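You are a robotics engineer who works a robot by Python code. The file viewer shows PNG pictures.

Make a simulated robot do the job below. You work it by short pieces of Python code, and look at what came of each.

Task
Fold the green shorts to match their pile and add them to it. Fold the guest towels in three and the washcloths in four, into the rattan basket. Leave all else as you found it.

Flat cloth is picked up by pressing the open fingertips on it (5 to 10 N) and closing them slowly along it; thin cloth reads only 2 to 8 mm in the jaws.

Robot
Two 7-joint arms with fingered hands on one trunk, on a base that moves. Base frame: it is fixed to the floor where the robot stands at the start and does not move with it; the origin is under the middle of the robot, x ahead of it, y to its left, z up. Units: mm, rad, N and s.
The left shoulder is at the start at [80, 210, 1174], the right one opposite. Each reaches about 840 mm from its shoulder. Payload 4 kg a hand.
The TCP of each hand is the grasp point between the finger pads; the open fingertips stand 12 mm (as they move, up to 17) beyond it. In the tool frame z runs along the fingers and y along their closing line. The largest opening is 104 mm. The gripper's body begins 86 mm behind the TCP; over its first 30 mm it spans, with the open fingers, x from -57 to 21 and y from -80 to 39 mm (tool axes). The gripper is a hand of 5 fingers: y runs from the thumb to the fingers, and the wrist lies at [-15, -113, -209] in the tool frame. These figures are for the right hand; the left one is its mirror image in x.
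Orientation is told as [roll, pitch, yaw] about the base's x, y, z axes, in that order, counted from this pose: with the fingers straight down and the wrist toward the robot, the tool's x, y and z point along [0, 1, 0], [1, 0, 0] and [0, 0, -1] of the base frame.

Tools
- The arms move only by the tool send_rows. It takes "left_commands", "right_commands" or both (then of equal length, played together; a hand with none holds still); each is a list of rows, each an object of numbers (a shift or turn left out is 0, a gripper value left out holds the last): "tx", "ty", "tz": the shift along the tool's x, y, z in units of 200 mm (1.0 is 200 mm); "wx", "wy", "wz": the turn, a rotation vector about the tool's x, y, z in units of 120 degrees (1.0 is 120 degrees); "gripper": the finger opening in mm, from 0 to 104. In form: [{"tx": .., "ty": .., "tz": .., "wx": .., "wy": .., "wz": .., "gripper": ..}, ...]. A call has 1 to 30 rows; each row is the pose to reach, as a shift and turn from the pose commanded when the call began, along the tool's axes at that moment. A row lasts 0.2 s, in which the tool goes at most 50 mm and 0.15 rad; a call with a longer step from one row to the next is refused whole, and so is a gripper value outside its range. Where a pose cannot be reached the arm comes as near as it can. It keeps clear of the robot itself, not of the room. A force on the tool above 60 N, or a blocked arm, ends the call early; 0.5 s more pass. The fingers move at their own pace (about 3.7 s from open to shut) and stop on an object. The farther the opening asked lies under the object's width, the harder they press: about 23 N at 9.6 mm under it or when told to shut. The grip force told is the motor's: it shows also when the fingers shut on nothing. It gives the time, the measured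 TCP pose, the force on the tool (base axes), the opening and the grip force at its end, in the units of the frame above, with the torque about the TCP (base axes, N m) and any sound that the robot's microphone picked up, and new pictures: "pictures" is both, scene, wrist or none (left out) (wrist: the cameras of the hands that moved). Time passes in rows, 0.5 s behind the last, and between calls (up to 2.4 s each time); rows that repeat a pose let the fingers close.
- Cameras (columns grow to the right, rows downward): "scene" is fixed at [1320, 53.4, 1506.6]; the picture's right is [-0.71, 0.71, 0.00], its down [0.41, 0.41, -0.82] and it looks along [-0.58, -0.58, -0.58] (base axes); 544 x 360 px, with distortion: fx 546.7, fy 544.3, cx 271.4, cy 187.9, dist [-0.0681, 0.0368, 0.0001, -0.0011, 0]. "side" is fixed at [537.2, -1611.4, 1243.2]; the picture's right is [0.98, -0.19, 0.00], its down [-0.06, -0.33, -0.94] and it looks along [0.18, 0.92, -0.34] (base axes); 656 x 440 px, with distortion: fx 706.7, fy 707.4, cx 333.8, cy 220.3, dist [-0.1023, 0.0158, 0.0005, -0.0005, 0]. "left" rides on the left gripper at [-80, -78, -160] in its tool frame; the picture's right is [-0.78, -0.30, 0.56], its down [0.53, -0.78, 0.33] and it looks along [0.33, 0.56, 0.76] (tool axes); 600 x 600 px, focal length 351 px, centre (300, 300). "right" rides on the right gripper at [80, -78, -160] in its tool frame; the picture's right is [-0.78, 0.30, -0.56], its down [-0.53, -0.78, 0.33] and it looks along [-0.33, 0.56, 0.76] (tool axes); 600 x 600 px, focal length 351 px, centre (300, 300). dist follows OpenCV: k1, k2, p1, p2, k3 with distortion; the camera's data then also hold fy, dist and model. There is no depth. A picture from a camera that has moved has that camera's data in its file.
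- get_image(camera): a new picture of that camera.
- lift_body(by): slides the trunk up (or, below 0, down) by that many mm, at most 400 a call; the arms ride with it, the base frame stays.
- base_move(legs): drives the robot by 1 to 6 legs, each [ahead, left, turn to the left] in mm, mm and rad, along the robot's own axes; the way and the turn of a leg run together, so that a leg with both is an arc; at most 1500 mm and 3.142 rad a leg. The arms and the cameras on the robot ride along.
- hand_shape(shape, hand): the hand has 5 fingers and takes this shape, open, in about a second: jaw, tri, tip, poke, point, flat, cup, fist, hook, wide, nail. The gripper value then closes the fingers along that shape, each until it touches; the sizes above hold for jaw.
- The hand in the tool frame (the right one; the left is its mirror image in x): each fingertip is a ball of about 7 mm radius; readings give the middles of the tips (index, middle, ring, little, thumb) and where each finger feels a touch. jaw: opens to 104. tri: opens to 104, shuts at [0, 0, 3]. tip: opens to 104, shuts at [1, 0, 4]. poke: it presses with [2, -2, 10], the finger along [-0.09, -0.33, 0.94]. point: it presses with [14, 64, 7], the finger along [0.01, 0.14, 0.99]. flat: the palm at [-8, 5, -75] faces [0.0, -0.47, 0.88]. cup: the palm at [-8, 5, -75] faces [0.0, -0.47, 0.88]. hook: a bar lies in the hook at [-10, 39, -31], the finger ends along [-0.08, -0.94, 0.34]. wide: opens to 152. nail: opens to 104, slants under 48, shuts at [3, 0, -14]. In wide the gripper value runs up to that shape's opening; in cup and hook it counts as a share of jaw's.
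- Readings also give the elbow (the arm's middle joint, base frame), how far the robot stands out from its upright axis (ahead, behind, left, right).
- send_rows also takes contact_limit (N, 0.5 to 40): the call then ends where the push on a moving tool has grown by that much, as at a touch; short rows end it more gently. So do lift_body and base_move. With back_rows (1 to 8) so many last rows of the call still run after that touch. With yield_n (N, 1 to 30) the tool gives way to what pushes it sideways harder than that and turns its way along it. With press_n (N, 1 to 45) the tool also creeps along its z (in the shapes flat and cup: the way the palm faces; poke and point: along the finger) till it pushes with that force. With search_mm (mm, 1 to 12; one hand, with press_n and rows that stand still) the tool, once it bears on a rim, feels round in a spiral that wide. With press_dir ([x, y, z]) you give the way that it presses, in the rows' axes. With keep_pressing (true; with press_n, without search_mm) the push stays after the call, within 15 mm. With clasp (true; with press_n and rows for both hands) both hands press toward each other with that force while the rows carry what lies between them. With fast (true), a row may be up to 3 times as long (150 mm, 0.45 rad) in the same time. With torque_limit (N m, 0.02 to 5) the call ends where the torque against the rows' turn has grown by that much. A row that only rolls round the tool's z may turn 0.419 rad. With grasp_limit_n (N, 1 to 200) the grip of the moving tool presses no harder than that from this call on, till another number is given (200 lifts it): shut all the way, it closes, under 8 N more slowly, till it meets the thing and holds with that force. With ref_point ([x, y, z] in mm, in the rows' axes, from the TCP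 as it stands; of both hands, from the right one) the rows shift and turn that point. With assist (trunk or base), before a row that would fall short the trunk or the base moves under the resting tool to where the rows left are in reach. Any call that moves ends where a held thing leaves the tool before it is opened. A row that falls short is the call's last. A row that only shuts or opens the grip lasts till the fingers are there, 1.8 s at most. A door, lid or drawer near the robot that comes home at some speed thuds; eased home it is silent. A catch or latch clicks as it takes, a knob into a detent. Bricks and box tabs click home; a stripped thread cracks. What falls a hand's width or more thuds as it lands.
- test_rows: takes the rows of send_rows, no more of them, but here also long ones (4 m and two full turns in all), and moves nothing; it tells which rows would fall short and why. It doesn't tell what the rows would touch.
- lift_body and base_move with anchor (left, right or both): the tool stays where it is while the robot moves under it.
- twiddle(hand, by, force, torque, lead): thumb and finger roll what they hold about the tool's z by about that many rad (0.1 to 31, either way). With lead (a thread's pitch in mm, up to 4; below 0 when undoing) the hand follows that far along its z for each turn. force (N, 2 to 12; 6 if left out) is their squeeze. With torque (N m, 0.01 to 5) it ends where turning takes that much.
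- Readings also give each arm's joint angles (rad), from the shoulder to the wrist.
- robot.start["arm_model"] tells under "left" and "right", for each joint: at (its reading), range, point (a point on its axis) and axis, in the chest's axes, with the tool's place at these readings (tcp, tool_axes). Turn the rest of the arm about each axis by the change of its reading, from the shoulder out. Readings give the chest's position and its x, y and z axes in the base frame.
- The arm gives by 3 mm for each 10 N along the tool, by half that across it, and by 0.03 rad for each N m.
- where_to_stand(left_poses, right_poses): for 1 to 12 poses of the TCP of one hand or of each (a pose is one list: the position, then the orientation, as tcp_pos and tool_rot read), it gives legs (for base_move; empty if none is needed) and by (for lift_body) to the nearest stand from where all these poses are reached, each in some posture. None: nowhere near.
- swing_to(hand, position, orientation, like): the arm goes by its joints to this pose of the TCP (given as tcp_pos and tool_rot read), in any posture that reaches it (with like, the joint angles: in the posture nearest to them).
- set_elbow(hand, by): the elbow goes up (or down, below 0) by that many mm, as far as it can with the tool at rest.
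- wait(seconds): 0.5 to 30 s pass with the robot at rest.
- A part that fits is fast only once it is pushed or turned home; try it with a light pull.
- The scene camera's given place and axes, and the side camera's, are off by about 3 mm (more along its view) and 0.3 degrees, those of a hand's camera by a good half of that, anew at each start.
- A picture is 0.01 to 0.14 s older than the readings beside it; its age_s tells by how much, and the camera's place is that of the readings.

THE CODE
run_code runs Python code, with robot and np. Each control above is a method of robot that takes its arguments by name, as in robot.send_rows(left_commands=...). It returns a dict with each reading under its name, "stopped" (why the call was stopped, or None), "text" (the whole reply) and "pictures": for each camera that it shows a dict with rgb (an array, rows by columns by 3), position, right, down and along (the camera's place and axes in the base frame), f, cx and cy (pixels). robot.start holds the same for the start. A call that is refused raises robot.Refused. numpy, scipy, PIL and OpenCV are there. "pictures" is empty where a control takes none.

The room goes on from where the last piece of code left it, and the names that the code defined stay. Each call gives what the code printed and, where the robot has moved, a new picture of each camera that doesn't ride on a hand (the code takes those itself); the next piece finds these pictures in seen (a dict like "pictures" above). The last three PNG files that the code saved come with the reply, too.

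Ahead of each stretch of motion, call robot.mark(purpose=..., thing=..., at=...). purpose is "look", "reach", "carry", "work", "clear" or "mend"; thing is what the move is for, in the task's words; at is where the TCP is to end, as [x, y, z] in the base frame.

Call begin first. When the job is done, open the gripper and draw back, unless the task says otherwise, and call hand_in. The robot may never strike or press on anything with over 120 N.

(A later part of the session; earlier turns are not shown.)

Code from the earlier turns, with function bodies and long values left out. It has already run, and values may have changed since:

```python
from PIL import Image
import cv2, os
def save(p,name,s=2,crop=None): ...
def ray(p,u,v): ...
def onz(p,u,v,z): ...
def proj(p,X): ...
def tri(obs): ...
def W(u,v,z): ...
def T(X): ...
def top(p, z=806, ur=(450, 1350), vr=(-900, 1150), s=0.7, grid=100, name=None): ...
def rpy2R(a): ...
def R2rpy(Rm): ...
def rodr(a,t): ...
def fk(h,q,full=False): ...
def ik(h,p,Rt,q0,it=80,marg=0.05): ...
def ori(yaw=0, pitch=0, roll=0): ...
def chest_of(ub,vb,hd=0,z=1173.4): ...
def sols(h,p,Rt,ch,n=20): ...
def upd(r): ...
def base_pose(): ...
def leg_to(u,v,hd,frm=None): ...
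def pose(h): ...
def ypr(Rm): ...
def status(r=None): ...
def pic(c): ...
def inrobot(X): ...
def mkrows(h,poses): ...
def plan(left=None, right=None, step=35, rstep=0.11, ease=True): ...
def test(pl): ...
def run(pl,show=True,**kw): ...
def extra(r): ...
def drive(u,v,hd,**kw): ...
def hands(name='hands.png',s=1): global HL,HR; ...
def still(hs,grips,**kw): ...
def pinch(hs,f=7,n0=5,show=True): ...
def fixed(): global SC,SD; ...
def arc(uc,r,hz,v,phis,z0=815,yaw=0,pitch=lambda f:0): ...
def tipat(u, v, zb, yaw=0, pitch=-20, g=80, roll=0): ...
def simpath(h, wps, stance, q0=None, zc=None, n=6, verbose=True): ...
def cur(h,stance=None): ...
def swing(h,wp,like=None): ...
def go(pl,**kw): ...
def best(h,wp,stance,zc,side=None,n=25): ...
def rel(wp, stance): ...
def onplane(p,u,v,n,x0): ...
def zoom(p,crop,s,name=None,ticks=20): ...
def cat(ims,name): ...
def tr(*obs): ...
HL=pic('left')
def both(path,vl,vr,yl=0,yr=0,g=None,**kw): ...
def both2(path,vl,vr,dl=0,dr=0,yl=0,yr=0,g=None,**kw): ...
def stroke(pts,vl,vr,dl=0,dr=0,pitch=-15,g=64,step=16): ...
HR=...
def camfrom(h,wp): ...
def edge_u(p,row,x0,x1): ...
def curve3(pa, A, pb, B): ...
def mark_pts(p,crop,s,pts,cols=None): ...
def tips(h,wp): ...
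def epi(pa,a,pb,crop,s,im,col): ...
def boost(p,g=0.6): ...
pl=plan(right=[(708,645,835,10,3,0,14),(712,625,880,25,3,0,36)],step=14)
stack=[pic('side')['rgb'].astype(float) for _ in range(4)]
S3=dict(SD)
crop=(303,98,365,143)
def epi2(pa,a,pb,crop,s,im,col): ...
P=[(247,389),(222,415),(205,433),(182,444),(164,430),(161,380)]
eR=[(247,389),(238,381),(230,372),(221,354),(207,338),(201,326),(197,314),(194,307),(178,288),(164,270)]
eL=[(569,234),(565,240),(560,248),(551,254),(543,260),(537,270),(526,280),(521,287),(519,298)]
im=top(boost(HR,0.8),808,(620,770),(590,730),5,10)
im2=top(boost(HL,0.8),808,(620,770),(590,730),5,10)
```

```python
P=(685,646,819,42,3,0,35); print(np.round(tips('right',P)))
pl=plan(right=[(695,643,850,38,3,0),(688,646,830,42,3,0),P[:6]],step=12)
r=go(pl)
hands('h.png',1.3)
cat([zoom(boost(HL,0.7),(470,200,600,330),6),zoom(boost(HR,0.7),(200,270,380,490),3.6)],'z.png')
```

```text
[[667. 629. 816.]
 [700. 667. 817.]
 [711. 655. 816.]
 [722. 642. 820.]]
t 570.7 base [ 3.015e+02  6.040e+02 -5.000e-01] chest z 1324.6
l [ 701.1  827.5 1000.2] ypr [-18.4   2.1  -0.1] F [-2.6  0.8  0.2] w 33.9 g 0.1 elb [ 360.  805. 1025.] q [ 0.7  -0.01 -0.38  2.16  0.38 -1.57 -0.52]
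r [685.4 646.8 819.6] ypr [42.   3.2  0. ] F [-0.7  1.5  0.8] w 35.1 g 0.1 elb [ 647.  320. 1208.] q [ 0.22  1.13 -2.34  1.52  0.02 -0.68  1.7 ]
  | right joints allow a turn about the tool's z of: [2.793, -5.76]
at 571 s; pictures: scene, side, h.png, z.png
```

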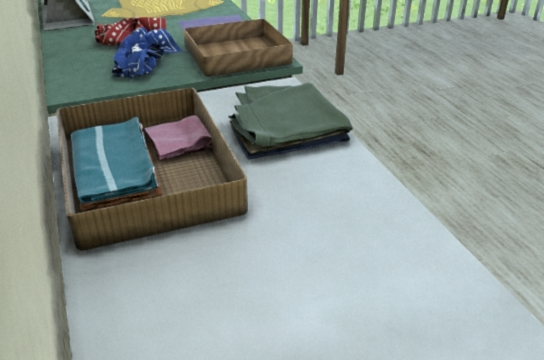

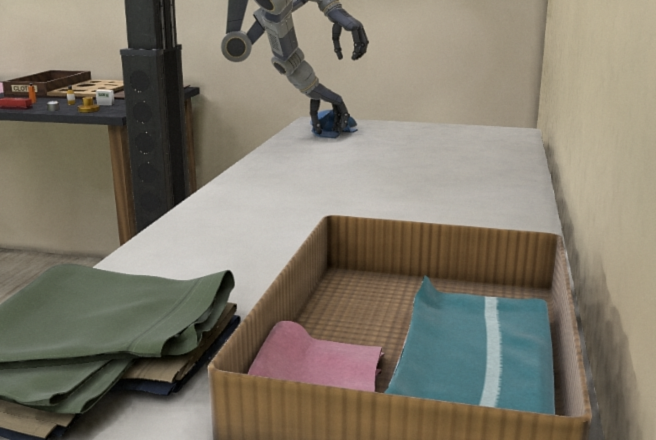

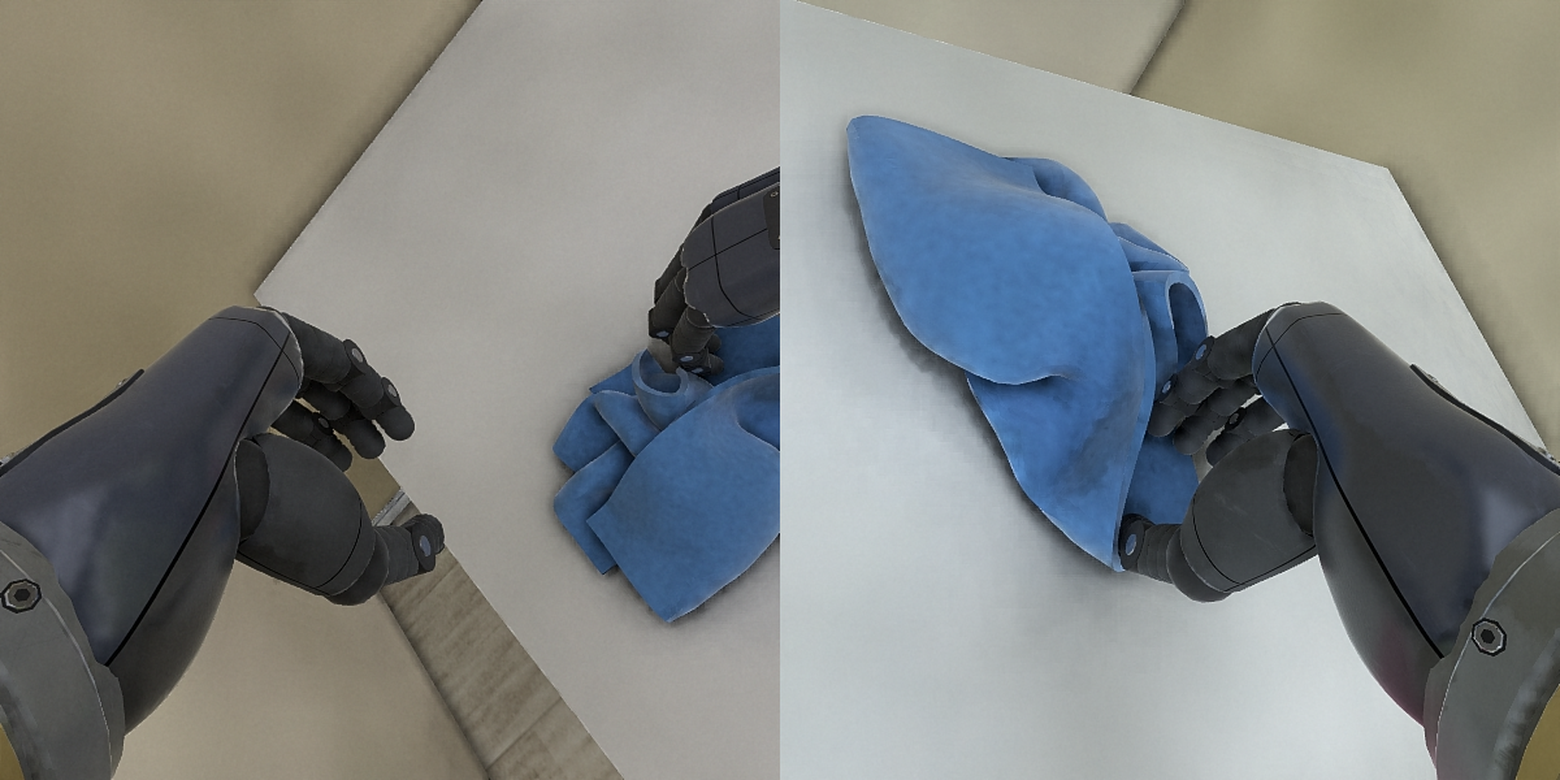

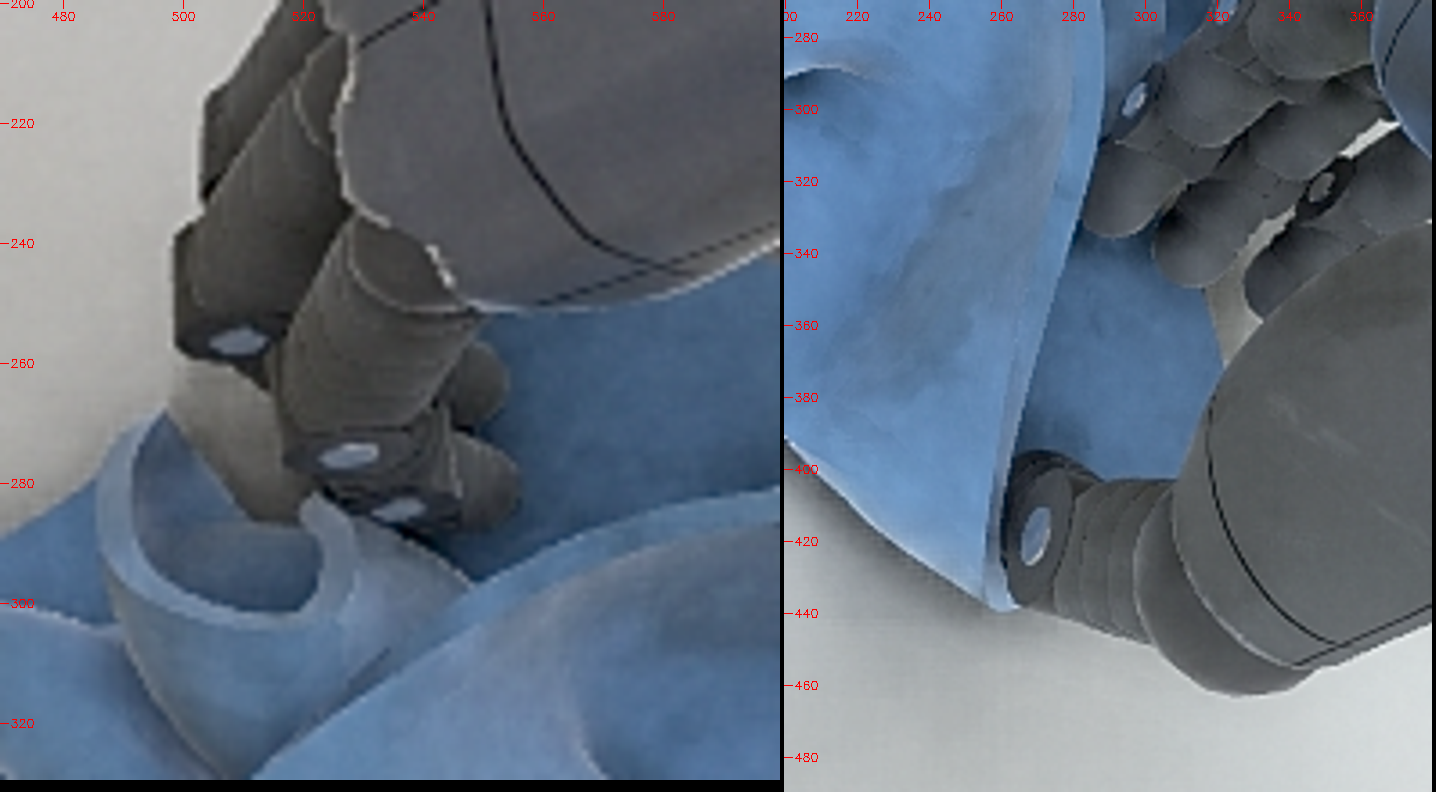

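```python
pinch(['right'],f=9,n0=4)
hands('h.png',1.3)
```

```text
pressed [([685.8, 647.1, 816.0], 7.1)] None
t 574.8 base [ 3.015e+02  6.040e+02 -5.000e-01] chest z 1324.7
l [ 700.8  827.1 1000.3] ypr [-18.4   2.1   0. ] F [-1.9  0.6  0. ] w 33.9 g 0.1 elb [ 360.  805. 1025.] q [ 0.7  -0.01 -0.38  2.16  0.38 -1.57 -0.52]
r [687.9 647.3 813.7] ypr [41.9  3.6  0.1] F [ 0.7 -0.2 10.6] w 5.1 g 23.1 elb [ 643.  319. 1202.] q [ 0.22  1.1  -2.33  1.5   0.   -0.67  1.7 ]
  | left_mean force: [-1.56, 1.33, 0.09]
  | right_mean force: [-0.12, 1.24, 7.69]
  | right joints allow a turn about the tool's z of: [2.793, -5.76]
at 575 s; pictures: scene, side, h.png
```

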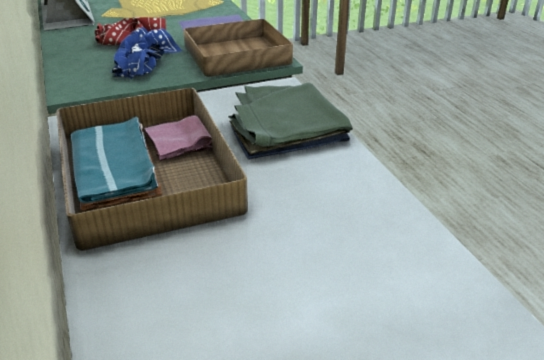

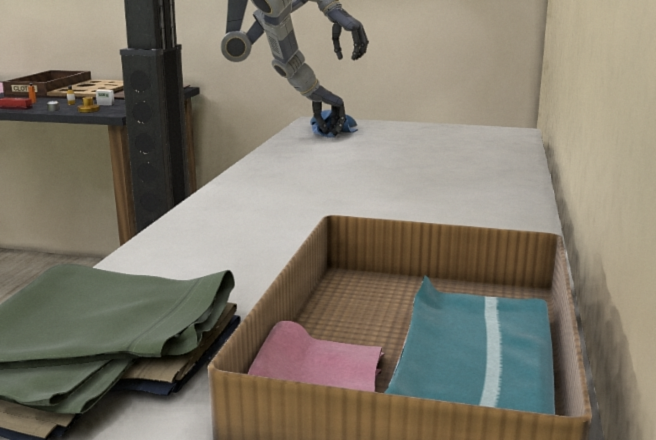

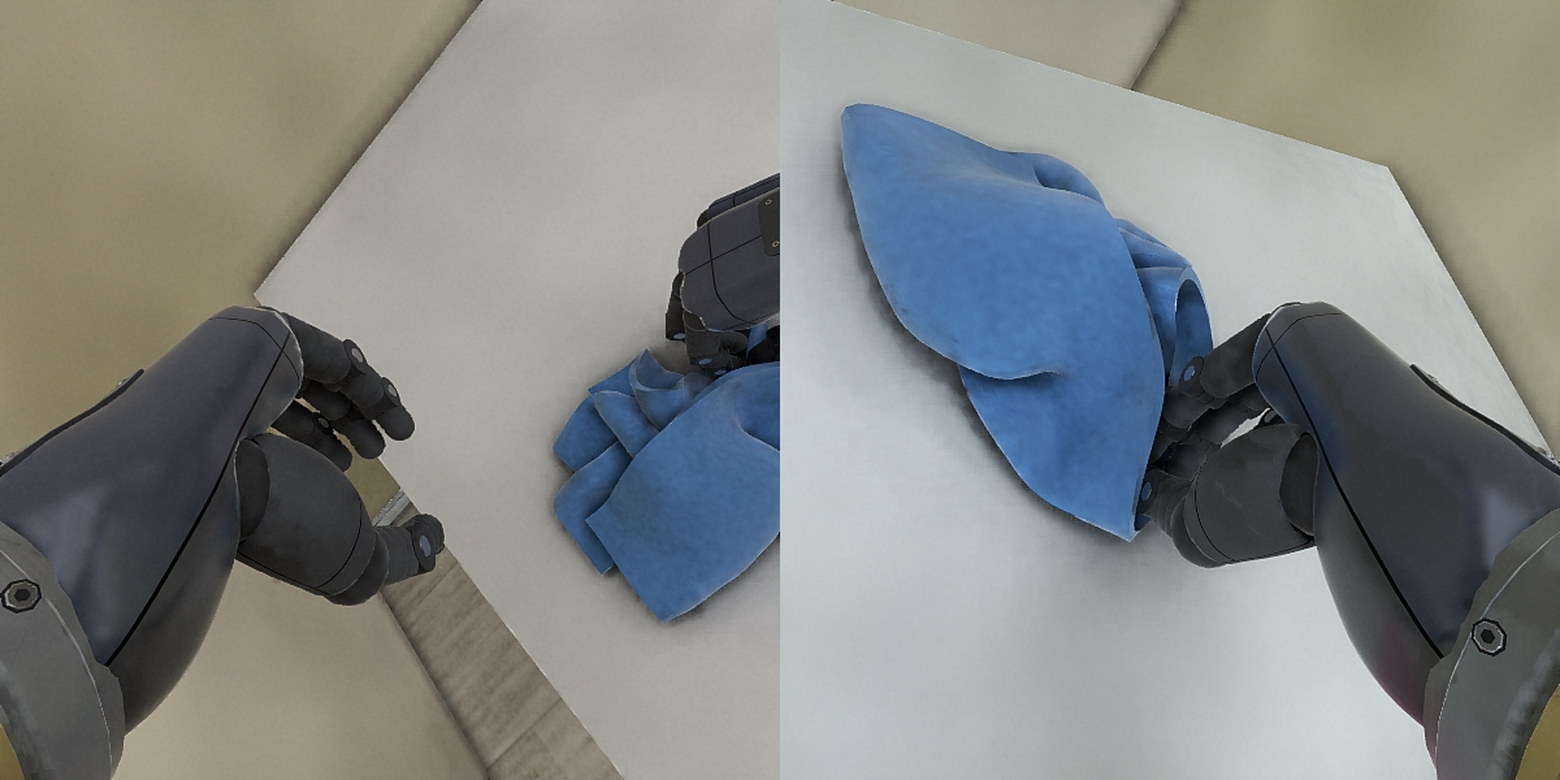

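```python
robot.mark(purpose='work',thing='blue washcloth',at=[float(x) for x in W(720,560,975)])
pl=plan(right=[(692,635,860,42,3,0),(708,595,940,42,4,0),(720,560,980,42,4,0)],step=22)
r=go(pl)
fixed(); hands('h.png',1.3); VL3,VR3=HL,HR
zoom(SD,(285,30,385,150),7,'z.png');
```

```text
STOPPED: stopped in row 4 (right hand): the held thing left the tool; the commanded pose is now the measured one
t 576.2 base [ 3.015e+02  6.040e+02 -5.000e-01] chest z 1323.7
l [701.1 827.5 999.9] ypr [-18.4   2.1  -0.1] F [-1.4  1.3 -0.1] w 33.9 g 0.2 elb [ 360.  805. 1024.] q [ 0.7  -0.01 -0.38  2.16  0.38 -1.57 -0.52]
r [691.7 632.1 862.1] ypr [41.9  2.9 -0.1] F [0.2 0.2 0.5] w 0.0 g 15.0 elb [ 656.  304. 1248.] q [ 0.26  1.27 -2.34  1.67  0.12 -0.7   1.68]
  | right joints allow a turn about the tool's z of: [2.618, -5.934]
  | stopped in row 4 (right hand): the held thing left the tool; the commanded pose is now the measured one
at 576 s; pictures: scene, side, h.png, z.png
```

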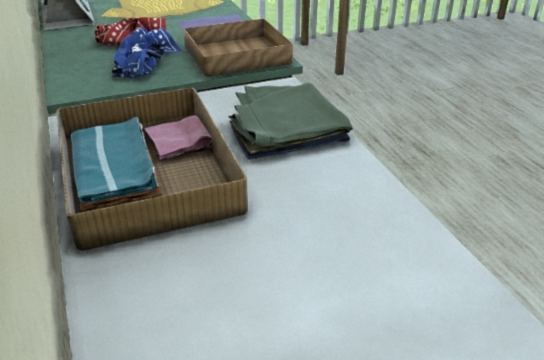

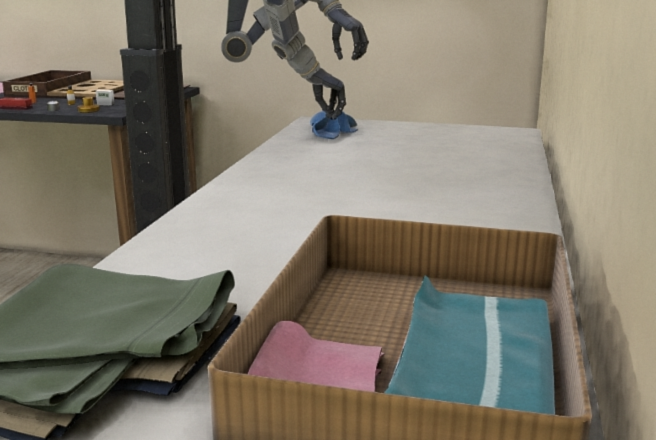

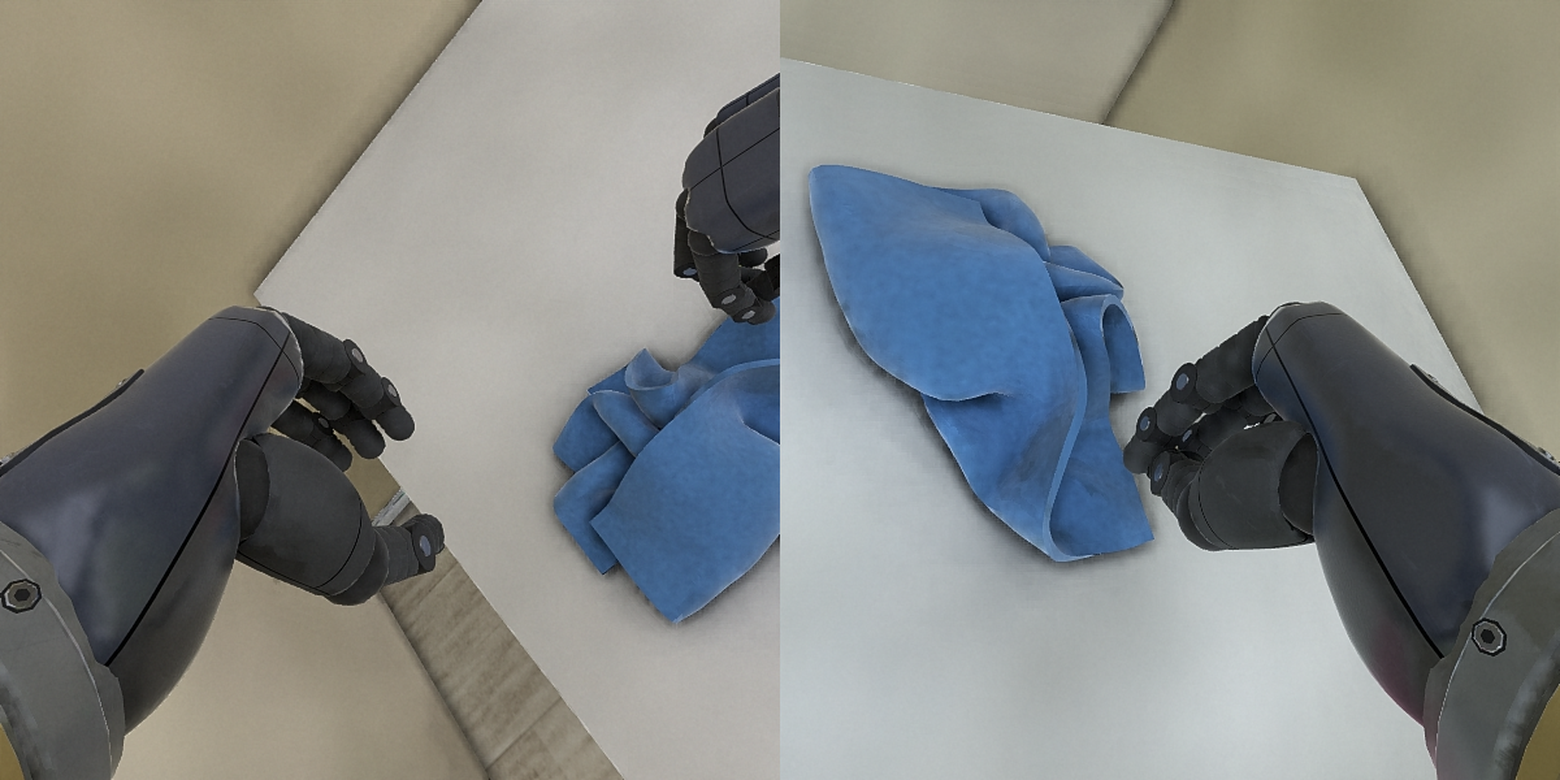

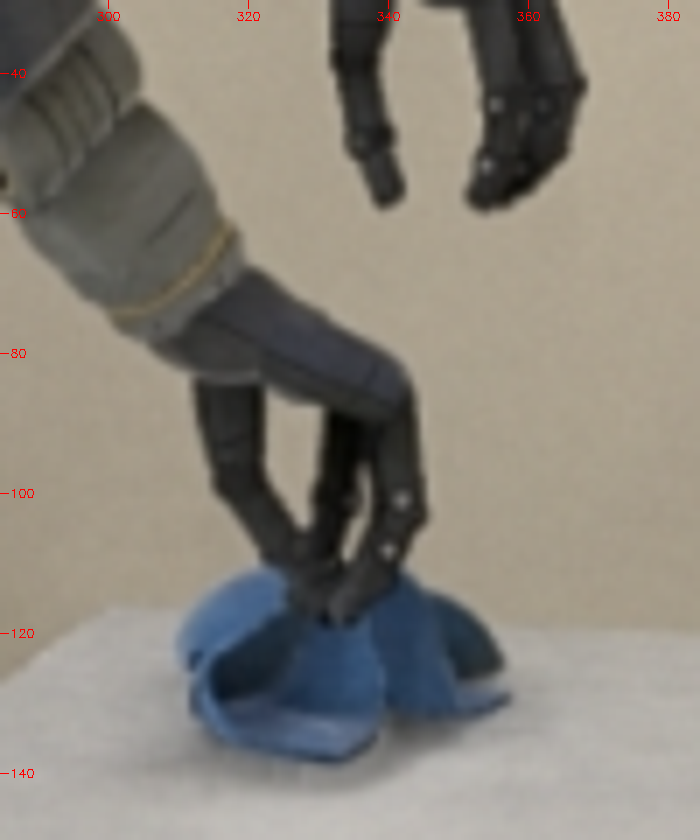

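```python
stack=[pic('side')['rgb'].astype(float) for _ in range(4)]; S3=dict(SD); S3['rgb']=np.mean(stack,0)
crop=(303,100,363,143); im=zoom(boost(S3,0.8),crop,13,ticks=5)
P=[(287,415),(250,426),(218,431),(205,410),(212,378),(226,335),(233,290),(222,250)]
C=[(255,0,0),(0,255,0),(255,255,0),(255,0,255),(0,255,255),(255,255,255),(255,128,0),(0,0,0)]
crop2=(490,240,600,340); im2=zoom(boost(HL,0.8),crop2,6.5,ticks=10)
for a,c in zip(P,C):
    epi2(HR,a,SD,crop,13,im,c); epi2(HR,a,HL,crop2,6.5,im2,c); print(a,[T(onz(HR,*a,z)).round().tolist() for z in (820,840,860)])
cat([im,im2],'z.png')
im3=zoom(boost(HR,0.8),(140,200,310,450),3.6)
for a,c in zip(P,C): cv2.circle(im3,(int((a[0]-140+.5)*3.6),int((a[1]-200+.5)*3.6)),4,c,-1)
Image.fromarray(im3).save('z2.png')
```

```text
(287, 415) [[703.0, 605.0, 820.0], [690.0, 608.0, 840.0], [677.0, 611.0, 860.0]]
(250, 426) [[676.0, 610.0, 820.0], [666.0, 612.0, 840.0], [655.0, 615.0, 860.0]]
(218, 431) [[657.0, 616.0, 820.0], [648.0, 618.0, 840.0], [640.0, 620.0, 860.0]]
(205, 410) [[654.0, 629.0, 820.0], [646.0, 630.0, 840.0], [638.0, 631.0, 860.0]]
(212, 378) [[665.0, 645.0, 820.0], [655.0, 644.0, 840.0], [646.0, 643.0, 860.0]]
(226, 335) [[684.0, 667.0, 820.0], [673.0, 663.0, 840.0], [661.0, 660.0, 860.0]]
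(233, 290) [[701.0, 695.0, 820.0], [688.0, 689.0, 840.0], [675.0, 683.0, 860.0]]
(222, 250) [[705.0, 725.0, 820.0], [692.0, 716.0, 840.0], [679.0, 707.0, 860.0]]
at 576 s; pictures: z.png, z2.png
```

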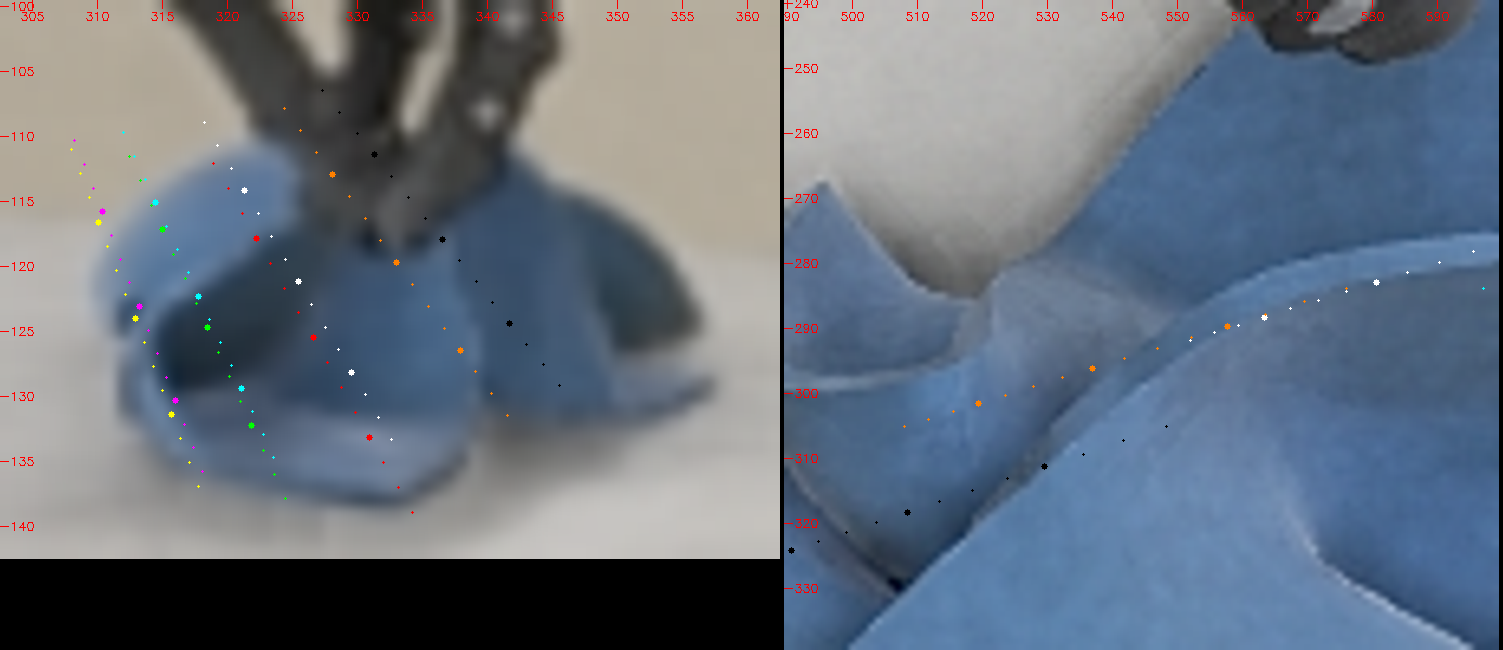

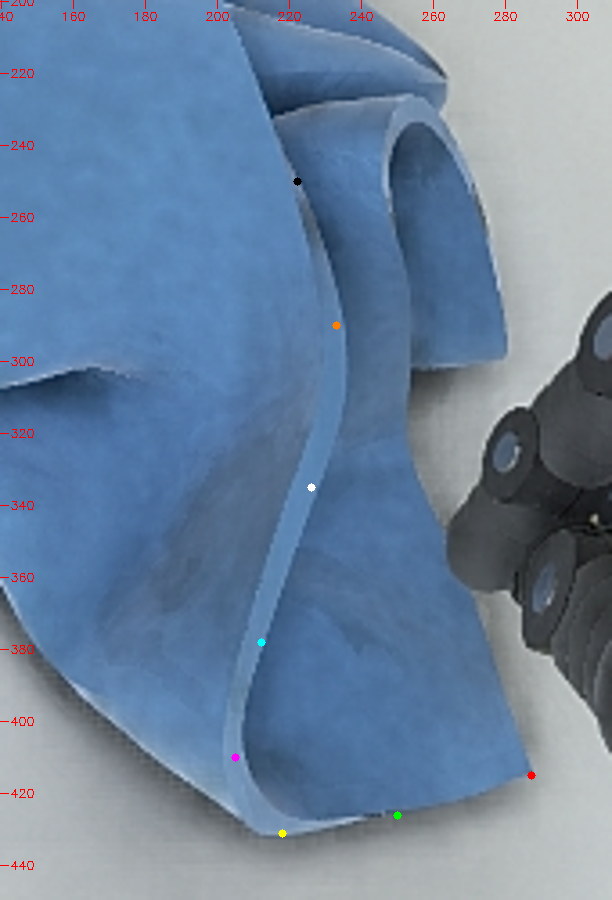

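```python
robot.mark(purpose='mend',thing='blue washcloth',at=[float(x) for x in W(652,644,824)])
for y in (8,16,24):
    pl=plan(right=[(675,636,878,(42+y)/2,2,0,40),(655,642,868,y,1,0,40),(652,644,824,y,1,0,40)],step=12,rstep=0.1)
    t=robot.test_rows(right_commands=mkrows('right',pl['right'])); print(y,len(pl['right']),t['text'].split('\n')[0][:120])
    if 'every row' in t['text']: break
print(np.round(tips('right',(652,644,824,y,1,0,40))))
r=go(pl)
hands('h.png',1.3)
```

```text
8 12 every row is in reach
[[625. 640. 822.]
 [678. 654. 821.]
 [681. 637. 820.]
 [683. 620. 824.]]
t 579.1 base [ 3.015e+02  6.040e+02 -5.000e-01] chest z 1324.5
l [ 701.1  827.6 1000.1] ypr [-18.4   2.1  -0.1] F [-0.8  1.6  0. ] w 33.9 g 0.0 elb [ 360.  805. 1025.] q [ 0.7  -0.01 -0.38  2.16  0.38 -1.57 -0.52]
r [651.5 644.5 824.3] ypr [ 7.8  0.9 -0.1] F [-0.6  0.1  0.4] w 39.4 g 0.0 elb [ 629.  359. 1161.] q [ 0.07  0.96 -2.17  1.56  0.18 -1.28  2.  ]
  | right joints allow a turn about the tool's z of: [1.92, -6.283]
at 579 s; pictures: scene, side, h.png
```

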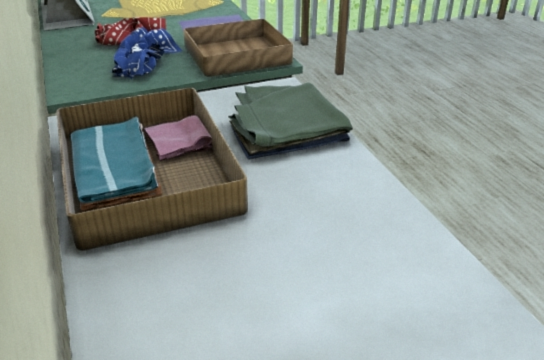

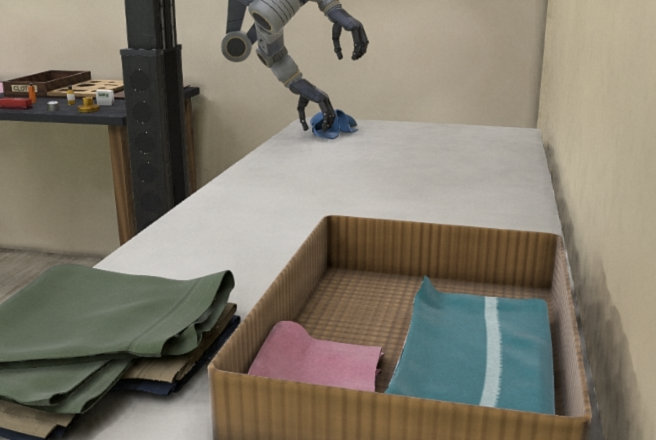

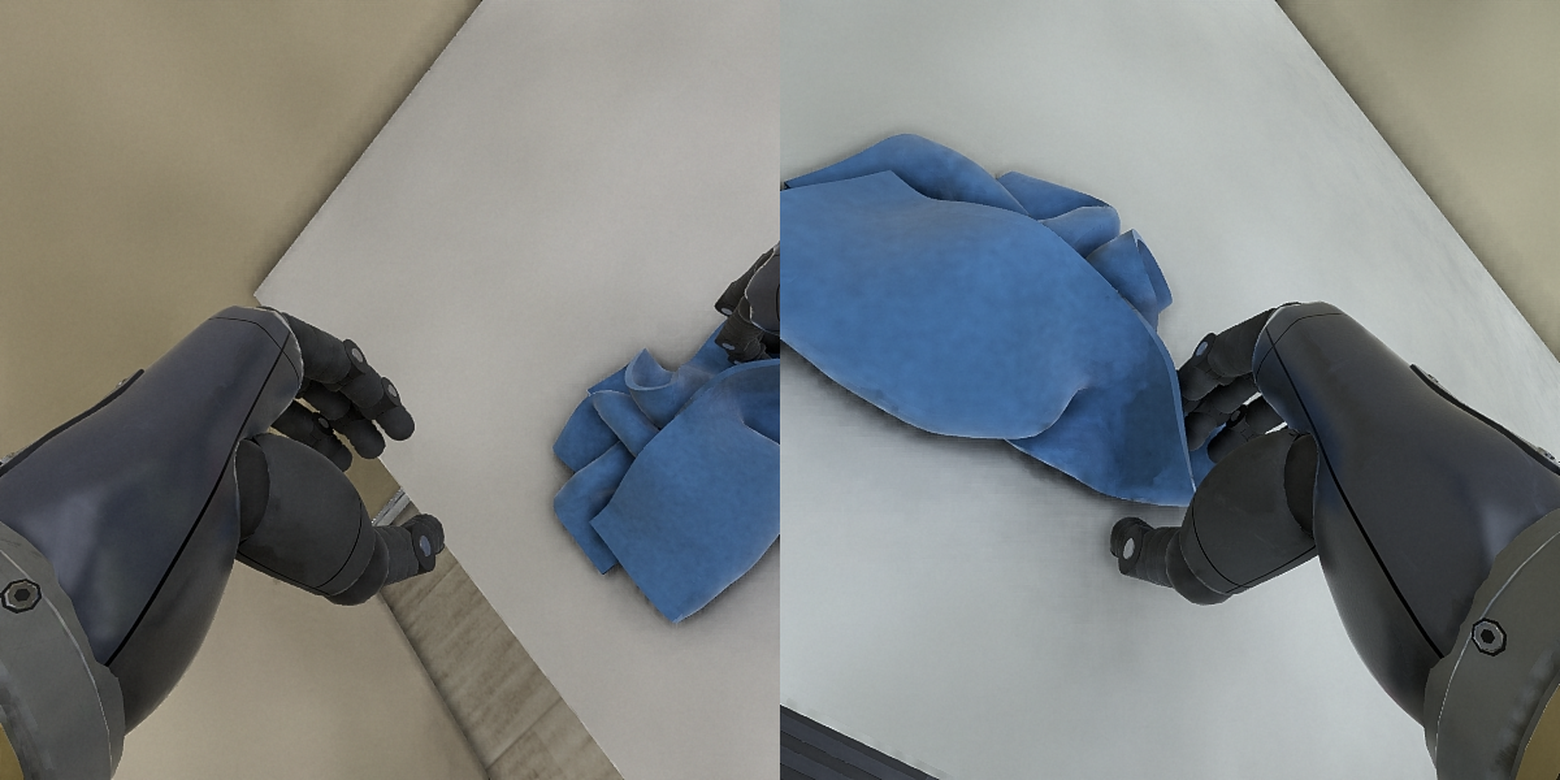

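```python
r=still(['right'],[28,16,6,0,0]); status(r)
robot.mark(purpose='work',thing='blue washcloth',at=[float(x) for x in W(675,610,935)])
pl=plan(right=[(658,636,870,9,2,-6),(675,612,935,12,4,-15)],step=18)
r=go(pl)
fixed(); hands('h.png',1.3); VL3,VR3=HL,HR
zoom(SD,(285,30,385,150),7,'z.png');
```

```text
t 581.4 base [ 3.015e+02  6.040e+02 -5.000e-01] chest z 1324.5
l [ 701.1  827.6 1000.2] ypr [-18.4   2.1  -0.1] F [-0.9  1.6  0. ] w 33.9 g 0.0 elb [ 360.  805. 1025.] q [ 0.7  -0.01 -0.38  2.16  0.38 -1.57 -0.52]
r [651.9 644.2 824.5] ypr [ 7.8  0.9 -0.1] F [-0.9 -0.3  0.7] w 5.9 g 22.6 elb [ 630.  358. 1162.] q [ 0.07  0.96 -2.17  1.56  0.18 -1.28  2.  ]
t 583.6 base [ 3.015e+02  6.040e+02 -5.000e-01] chest z 1322.8
l [ 701.1  827.6 1000.1] ypr [-18.4   2.1  -0.1] F [-1.7  1.5  0.1] w 33.9 g 0.0 elb [ 361.  807. 1023.] q [ 0.7  -0.01 -0.38  2.16  0.38 -1.58 -0.52]
r [675.2 612.2 935.1] ypr [ 12.2   3.9 -14.7] F [-0.8 -1.1  0. ] w 2.0 g 22.9 elb [ 661.  362. 1222.] q [ 0.04  1.2  -2.05  1.82  0.4  -1.62  1.75]
  | right joints allow a turn about the tool's z of: [1.396, -1.222]
at 584 s; pictures: scene, side, h.png, z.png
```

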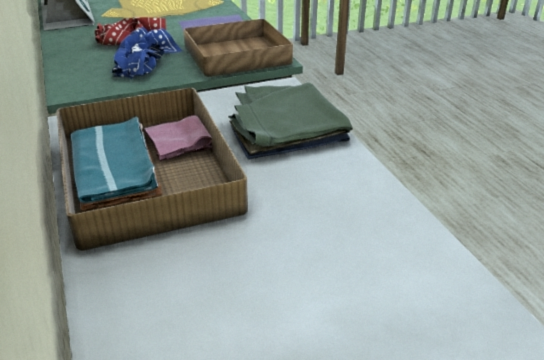

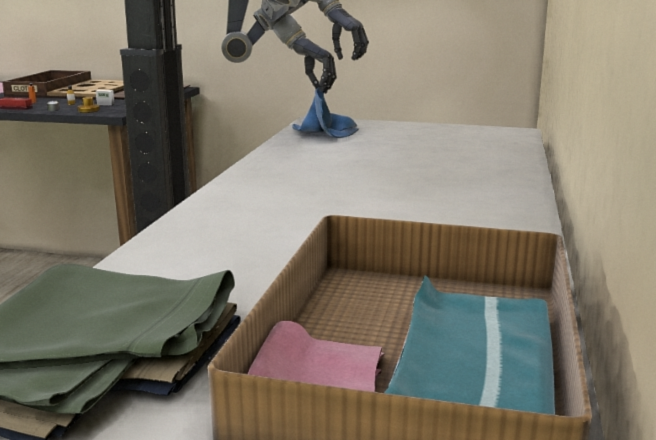

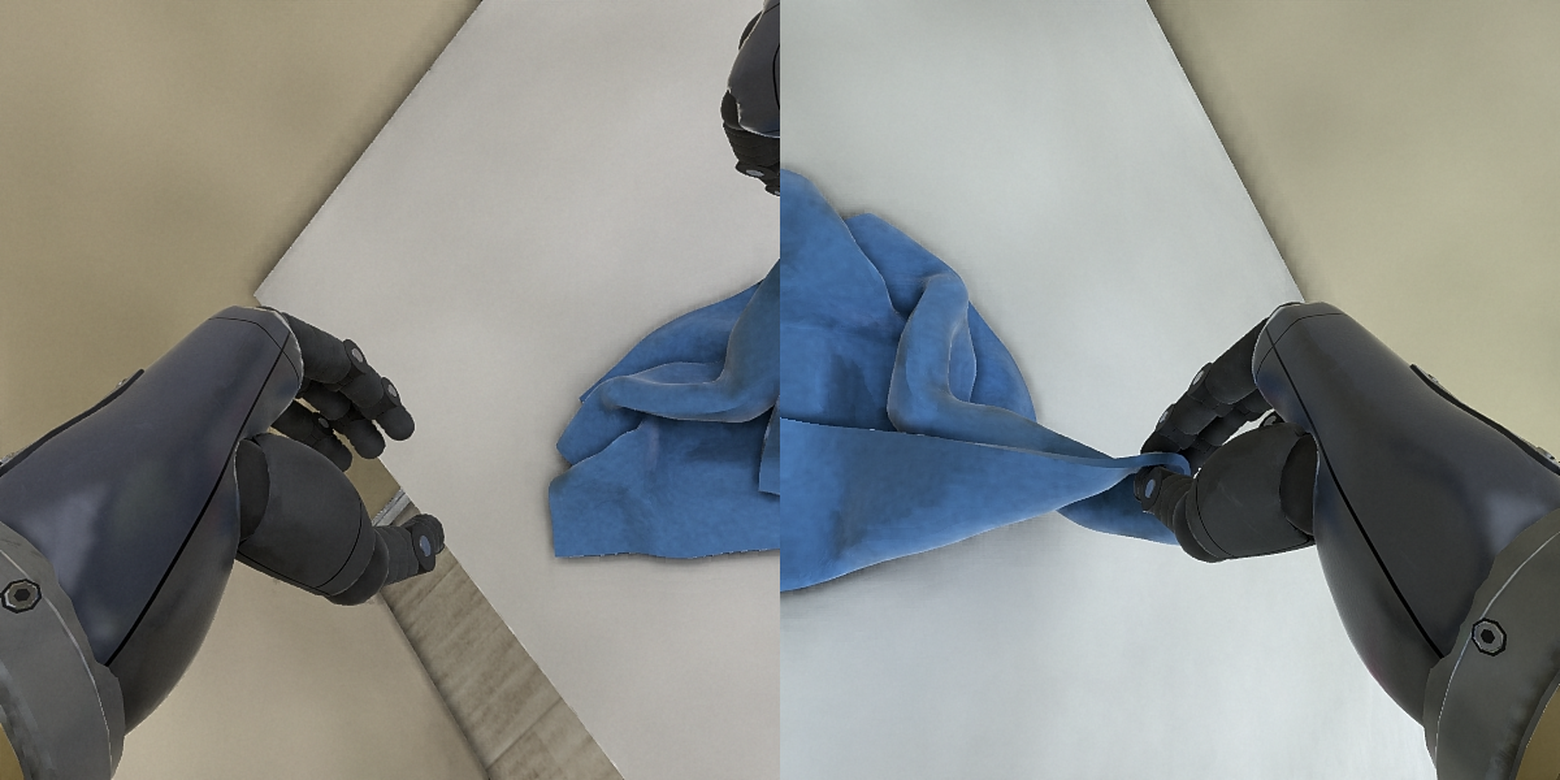

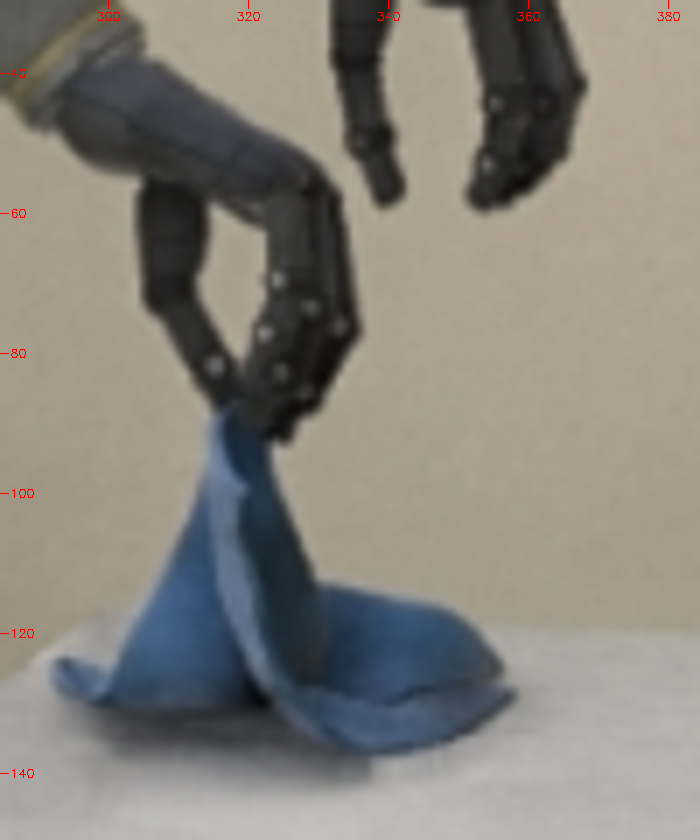

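```python
stack=[pic('side')['rgb'].astype(float) for _ in range(4)]; S3=dict(SD); S3['rgb']=np.mean(stack,0)
crop=(285,80,363,143); im=zoom(boost(S3,0.8),crop,11,ticks=5)
epi2(HL,(584,378),SD,crop,11,im,(255,0,0)); epi2(HL,(426,428),SD,crop,11,im,(0,255,0))
cat([zoom(boost(HL,0.75),(410,190,600,445),3.6),im],'z.png')
print([T(onz(HL,584,378,z)).round().tolist() for z in (810,830,850,870)], T(onz(HL,426,428,807)).round())
cat([top(boost(HL,0.8),808,(540,800),(580,860),2.8,20),top(boost(HR,0.8),808,(540,800),(580,860),2.8,20)],'z2.png')
```

```text
[[631.0, 716.0, 810.0], [629.0, 720.0, 830.0], [627.0, 723.0, 850.0], [625.0, 727.0, 870.0]] [686. 834. 807.]
at 585 s; pictures: z.png, z2.png
```

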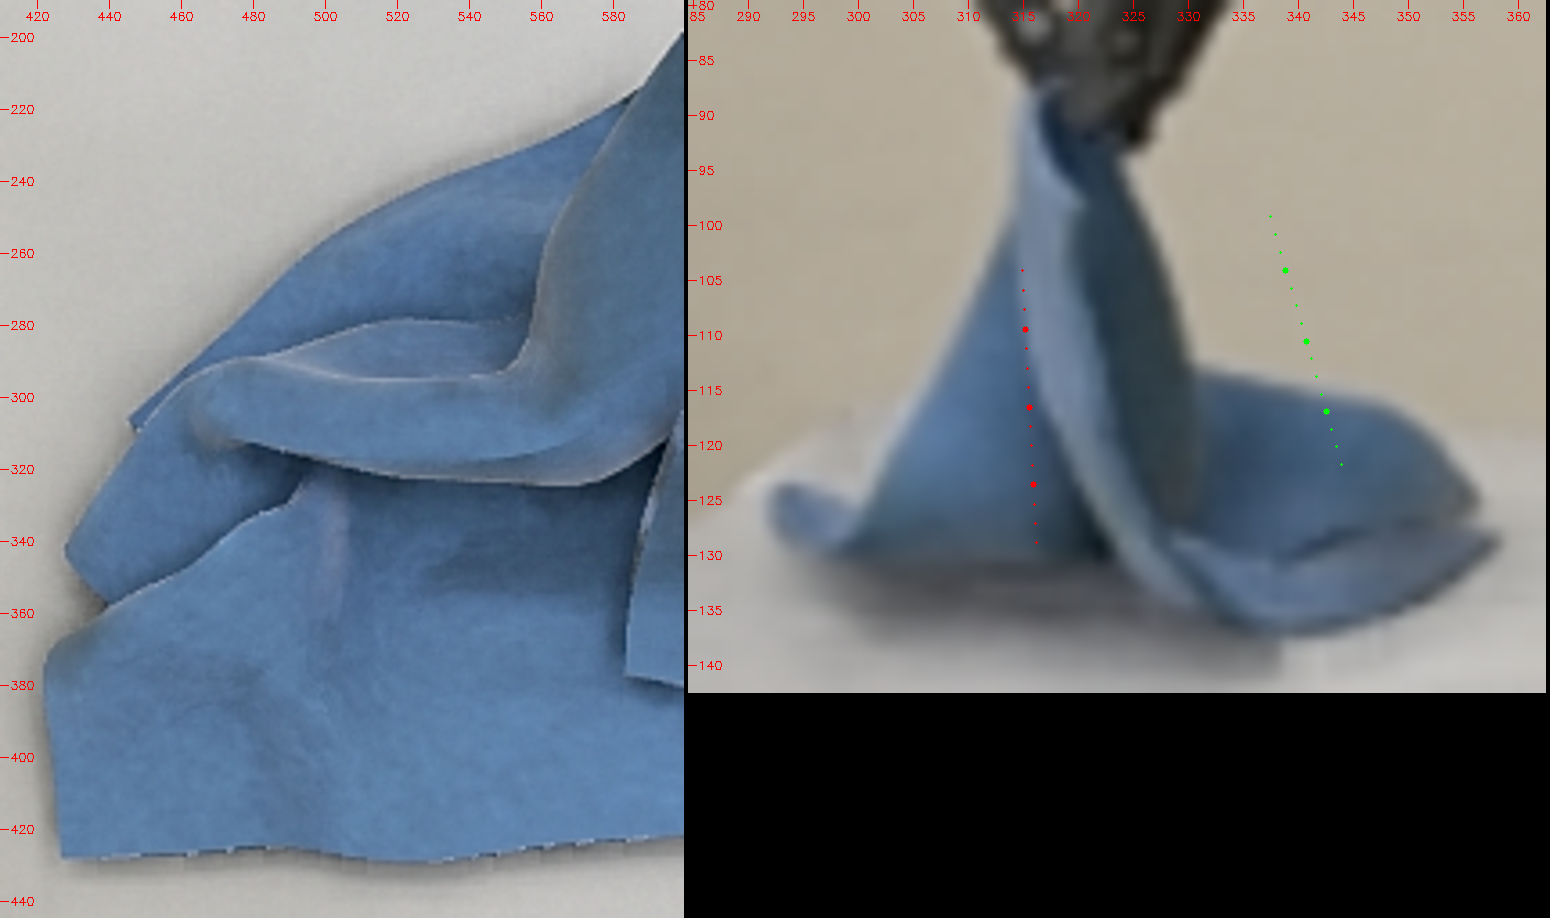

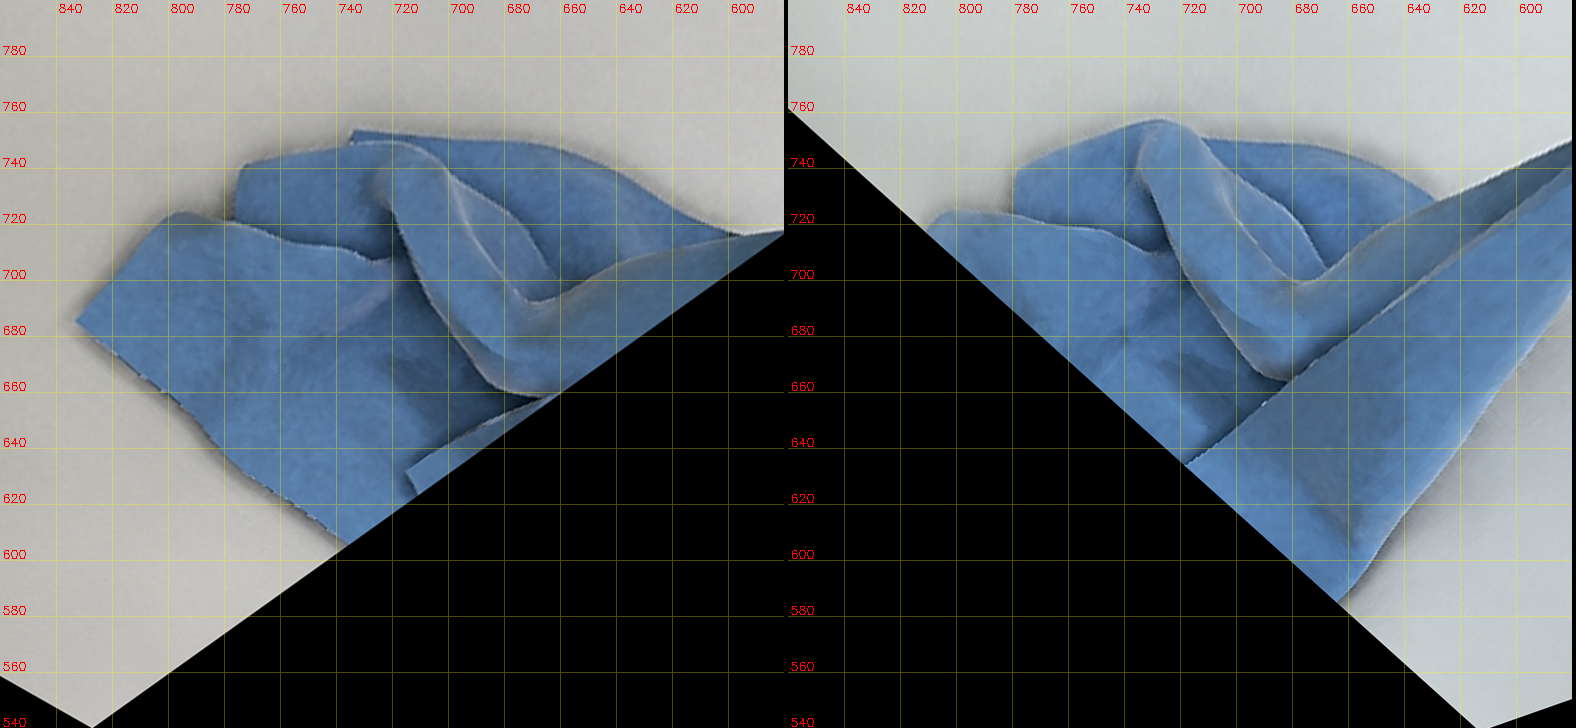

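```python
robot.mark(purpose='reach',thing='blue washcloth',at=[float(x) for x in W(665,685,870)])
pl=plan(left=[(675,785,935,-20,2,-30,44)],right=[(680,610,1012,12,5,-15)],step=16,rstep=0.09)
r=go(pl)
fixed(); hands('h.png',1.3); VL4,VR4=HL,HR
zoom(SD,(280,20,380,150),7,'z.png');
```

```text
t 587.1 base [ 3.015e+02  6.040e+02 -5.000e-01] chest z 1323.7
l [674.8 785.2 934.7] ypr [-19.8   1.8 -30. ] F [ 0.2  2.5 -0.3] w 42.1 g 0.1 elb [ 350.  790. 1026.] q [ 0.79 -0.07 -0.26  1.84  0.81 -1.61 -0.6 ]
r [ 679.3  609.5 1011.5] ypr [ 12.2   5.  -15.3] F [-1.7  0.5 -0.1] w 0.0 g 23.1 elb [ 671.  355. 1259.] q [ 0.06  1.33 -1.89  1.96  0.54 -1.75  1.68]
  | left joints allow a turn about the tool's z of: [2.967, -1.571]
  | right joints allow a turn about the tool's z of: [1.396, -4.363]
at 587 s; pictures: scene, side, h.png, z.png
```

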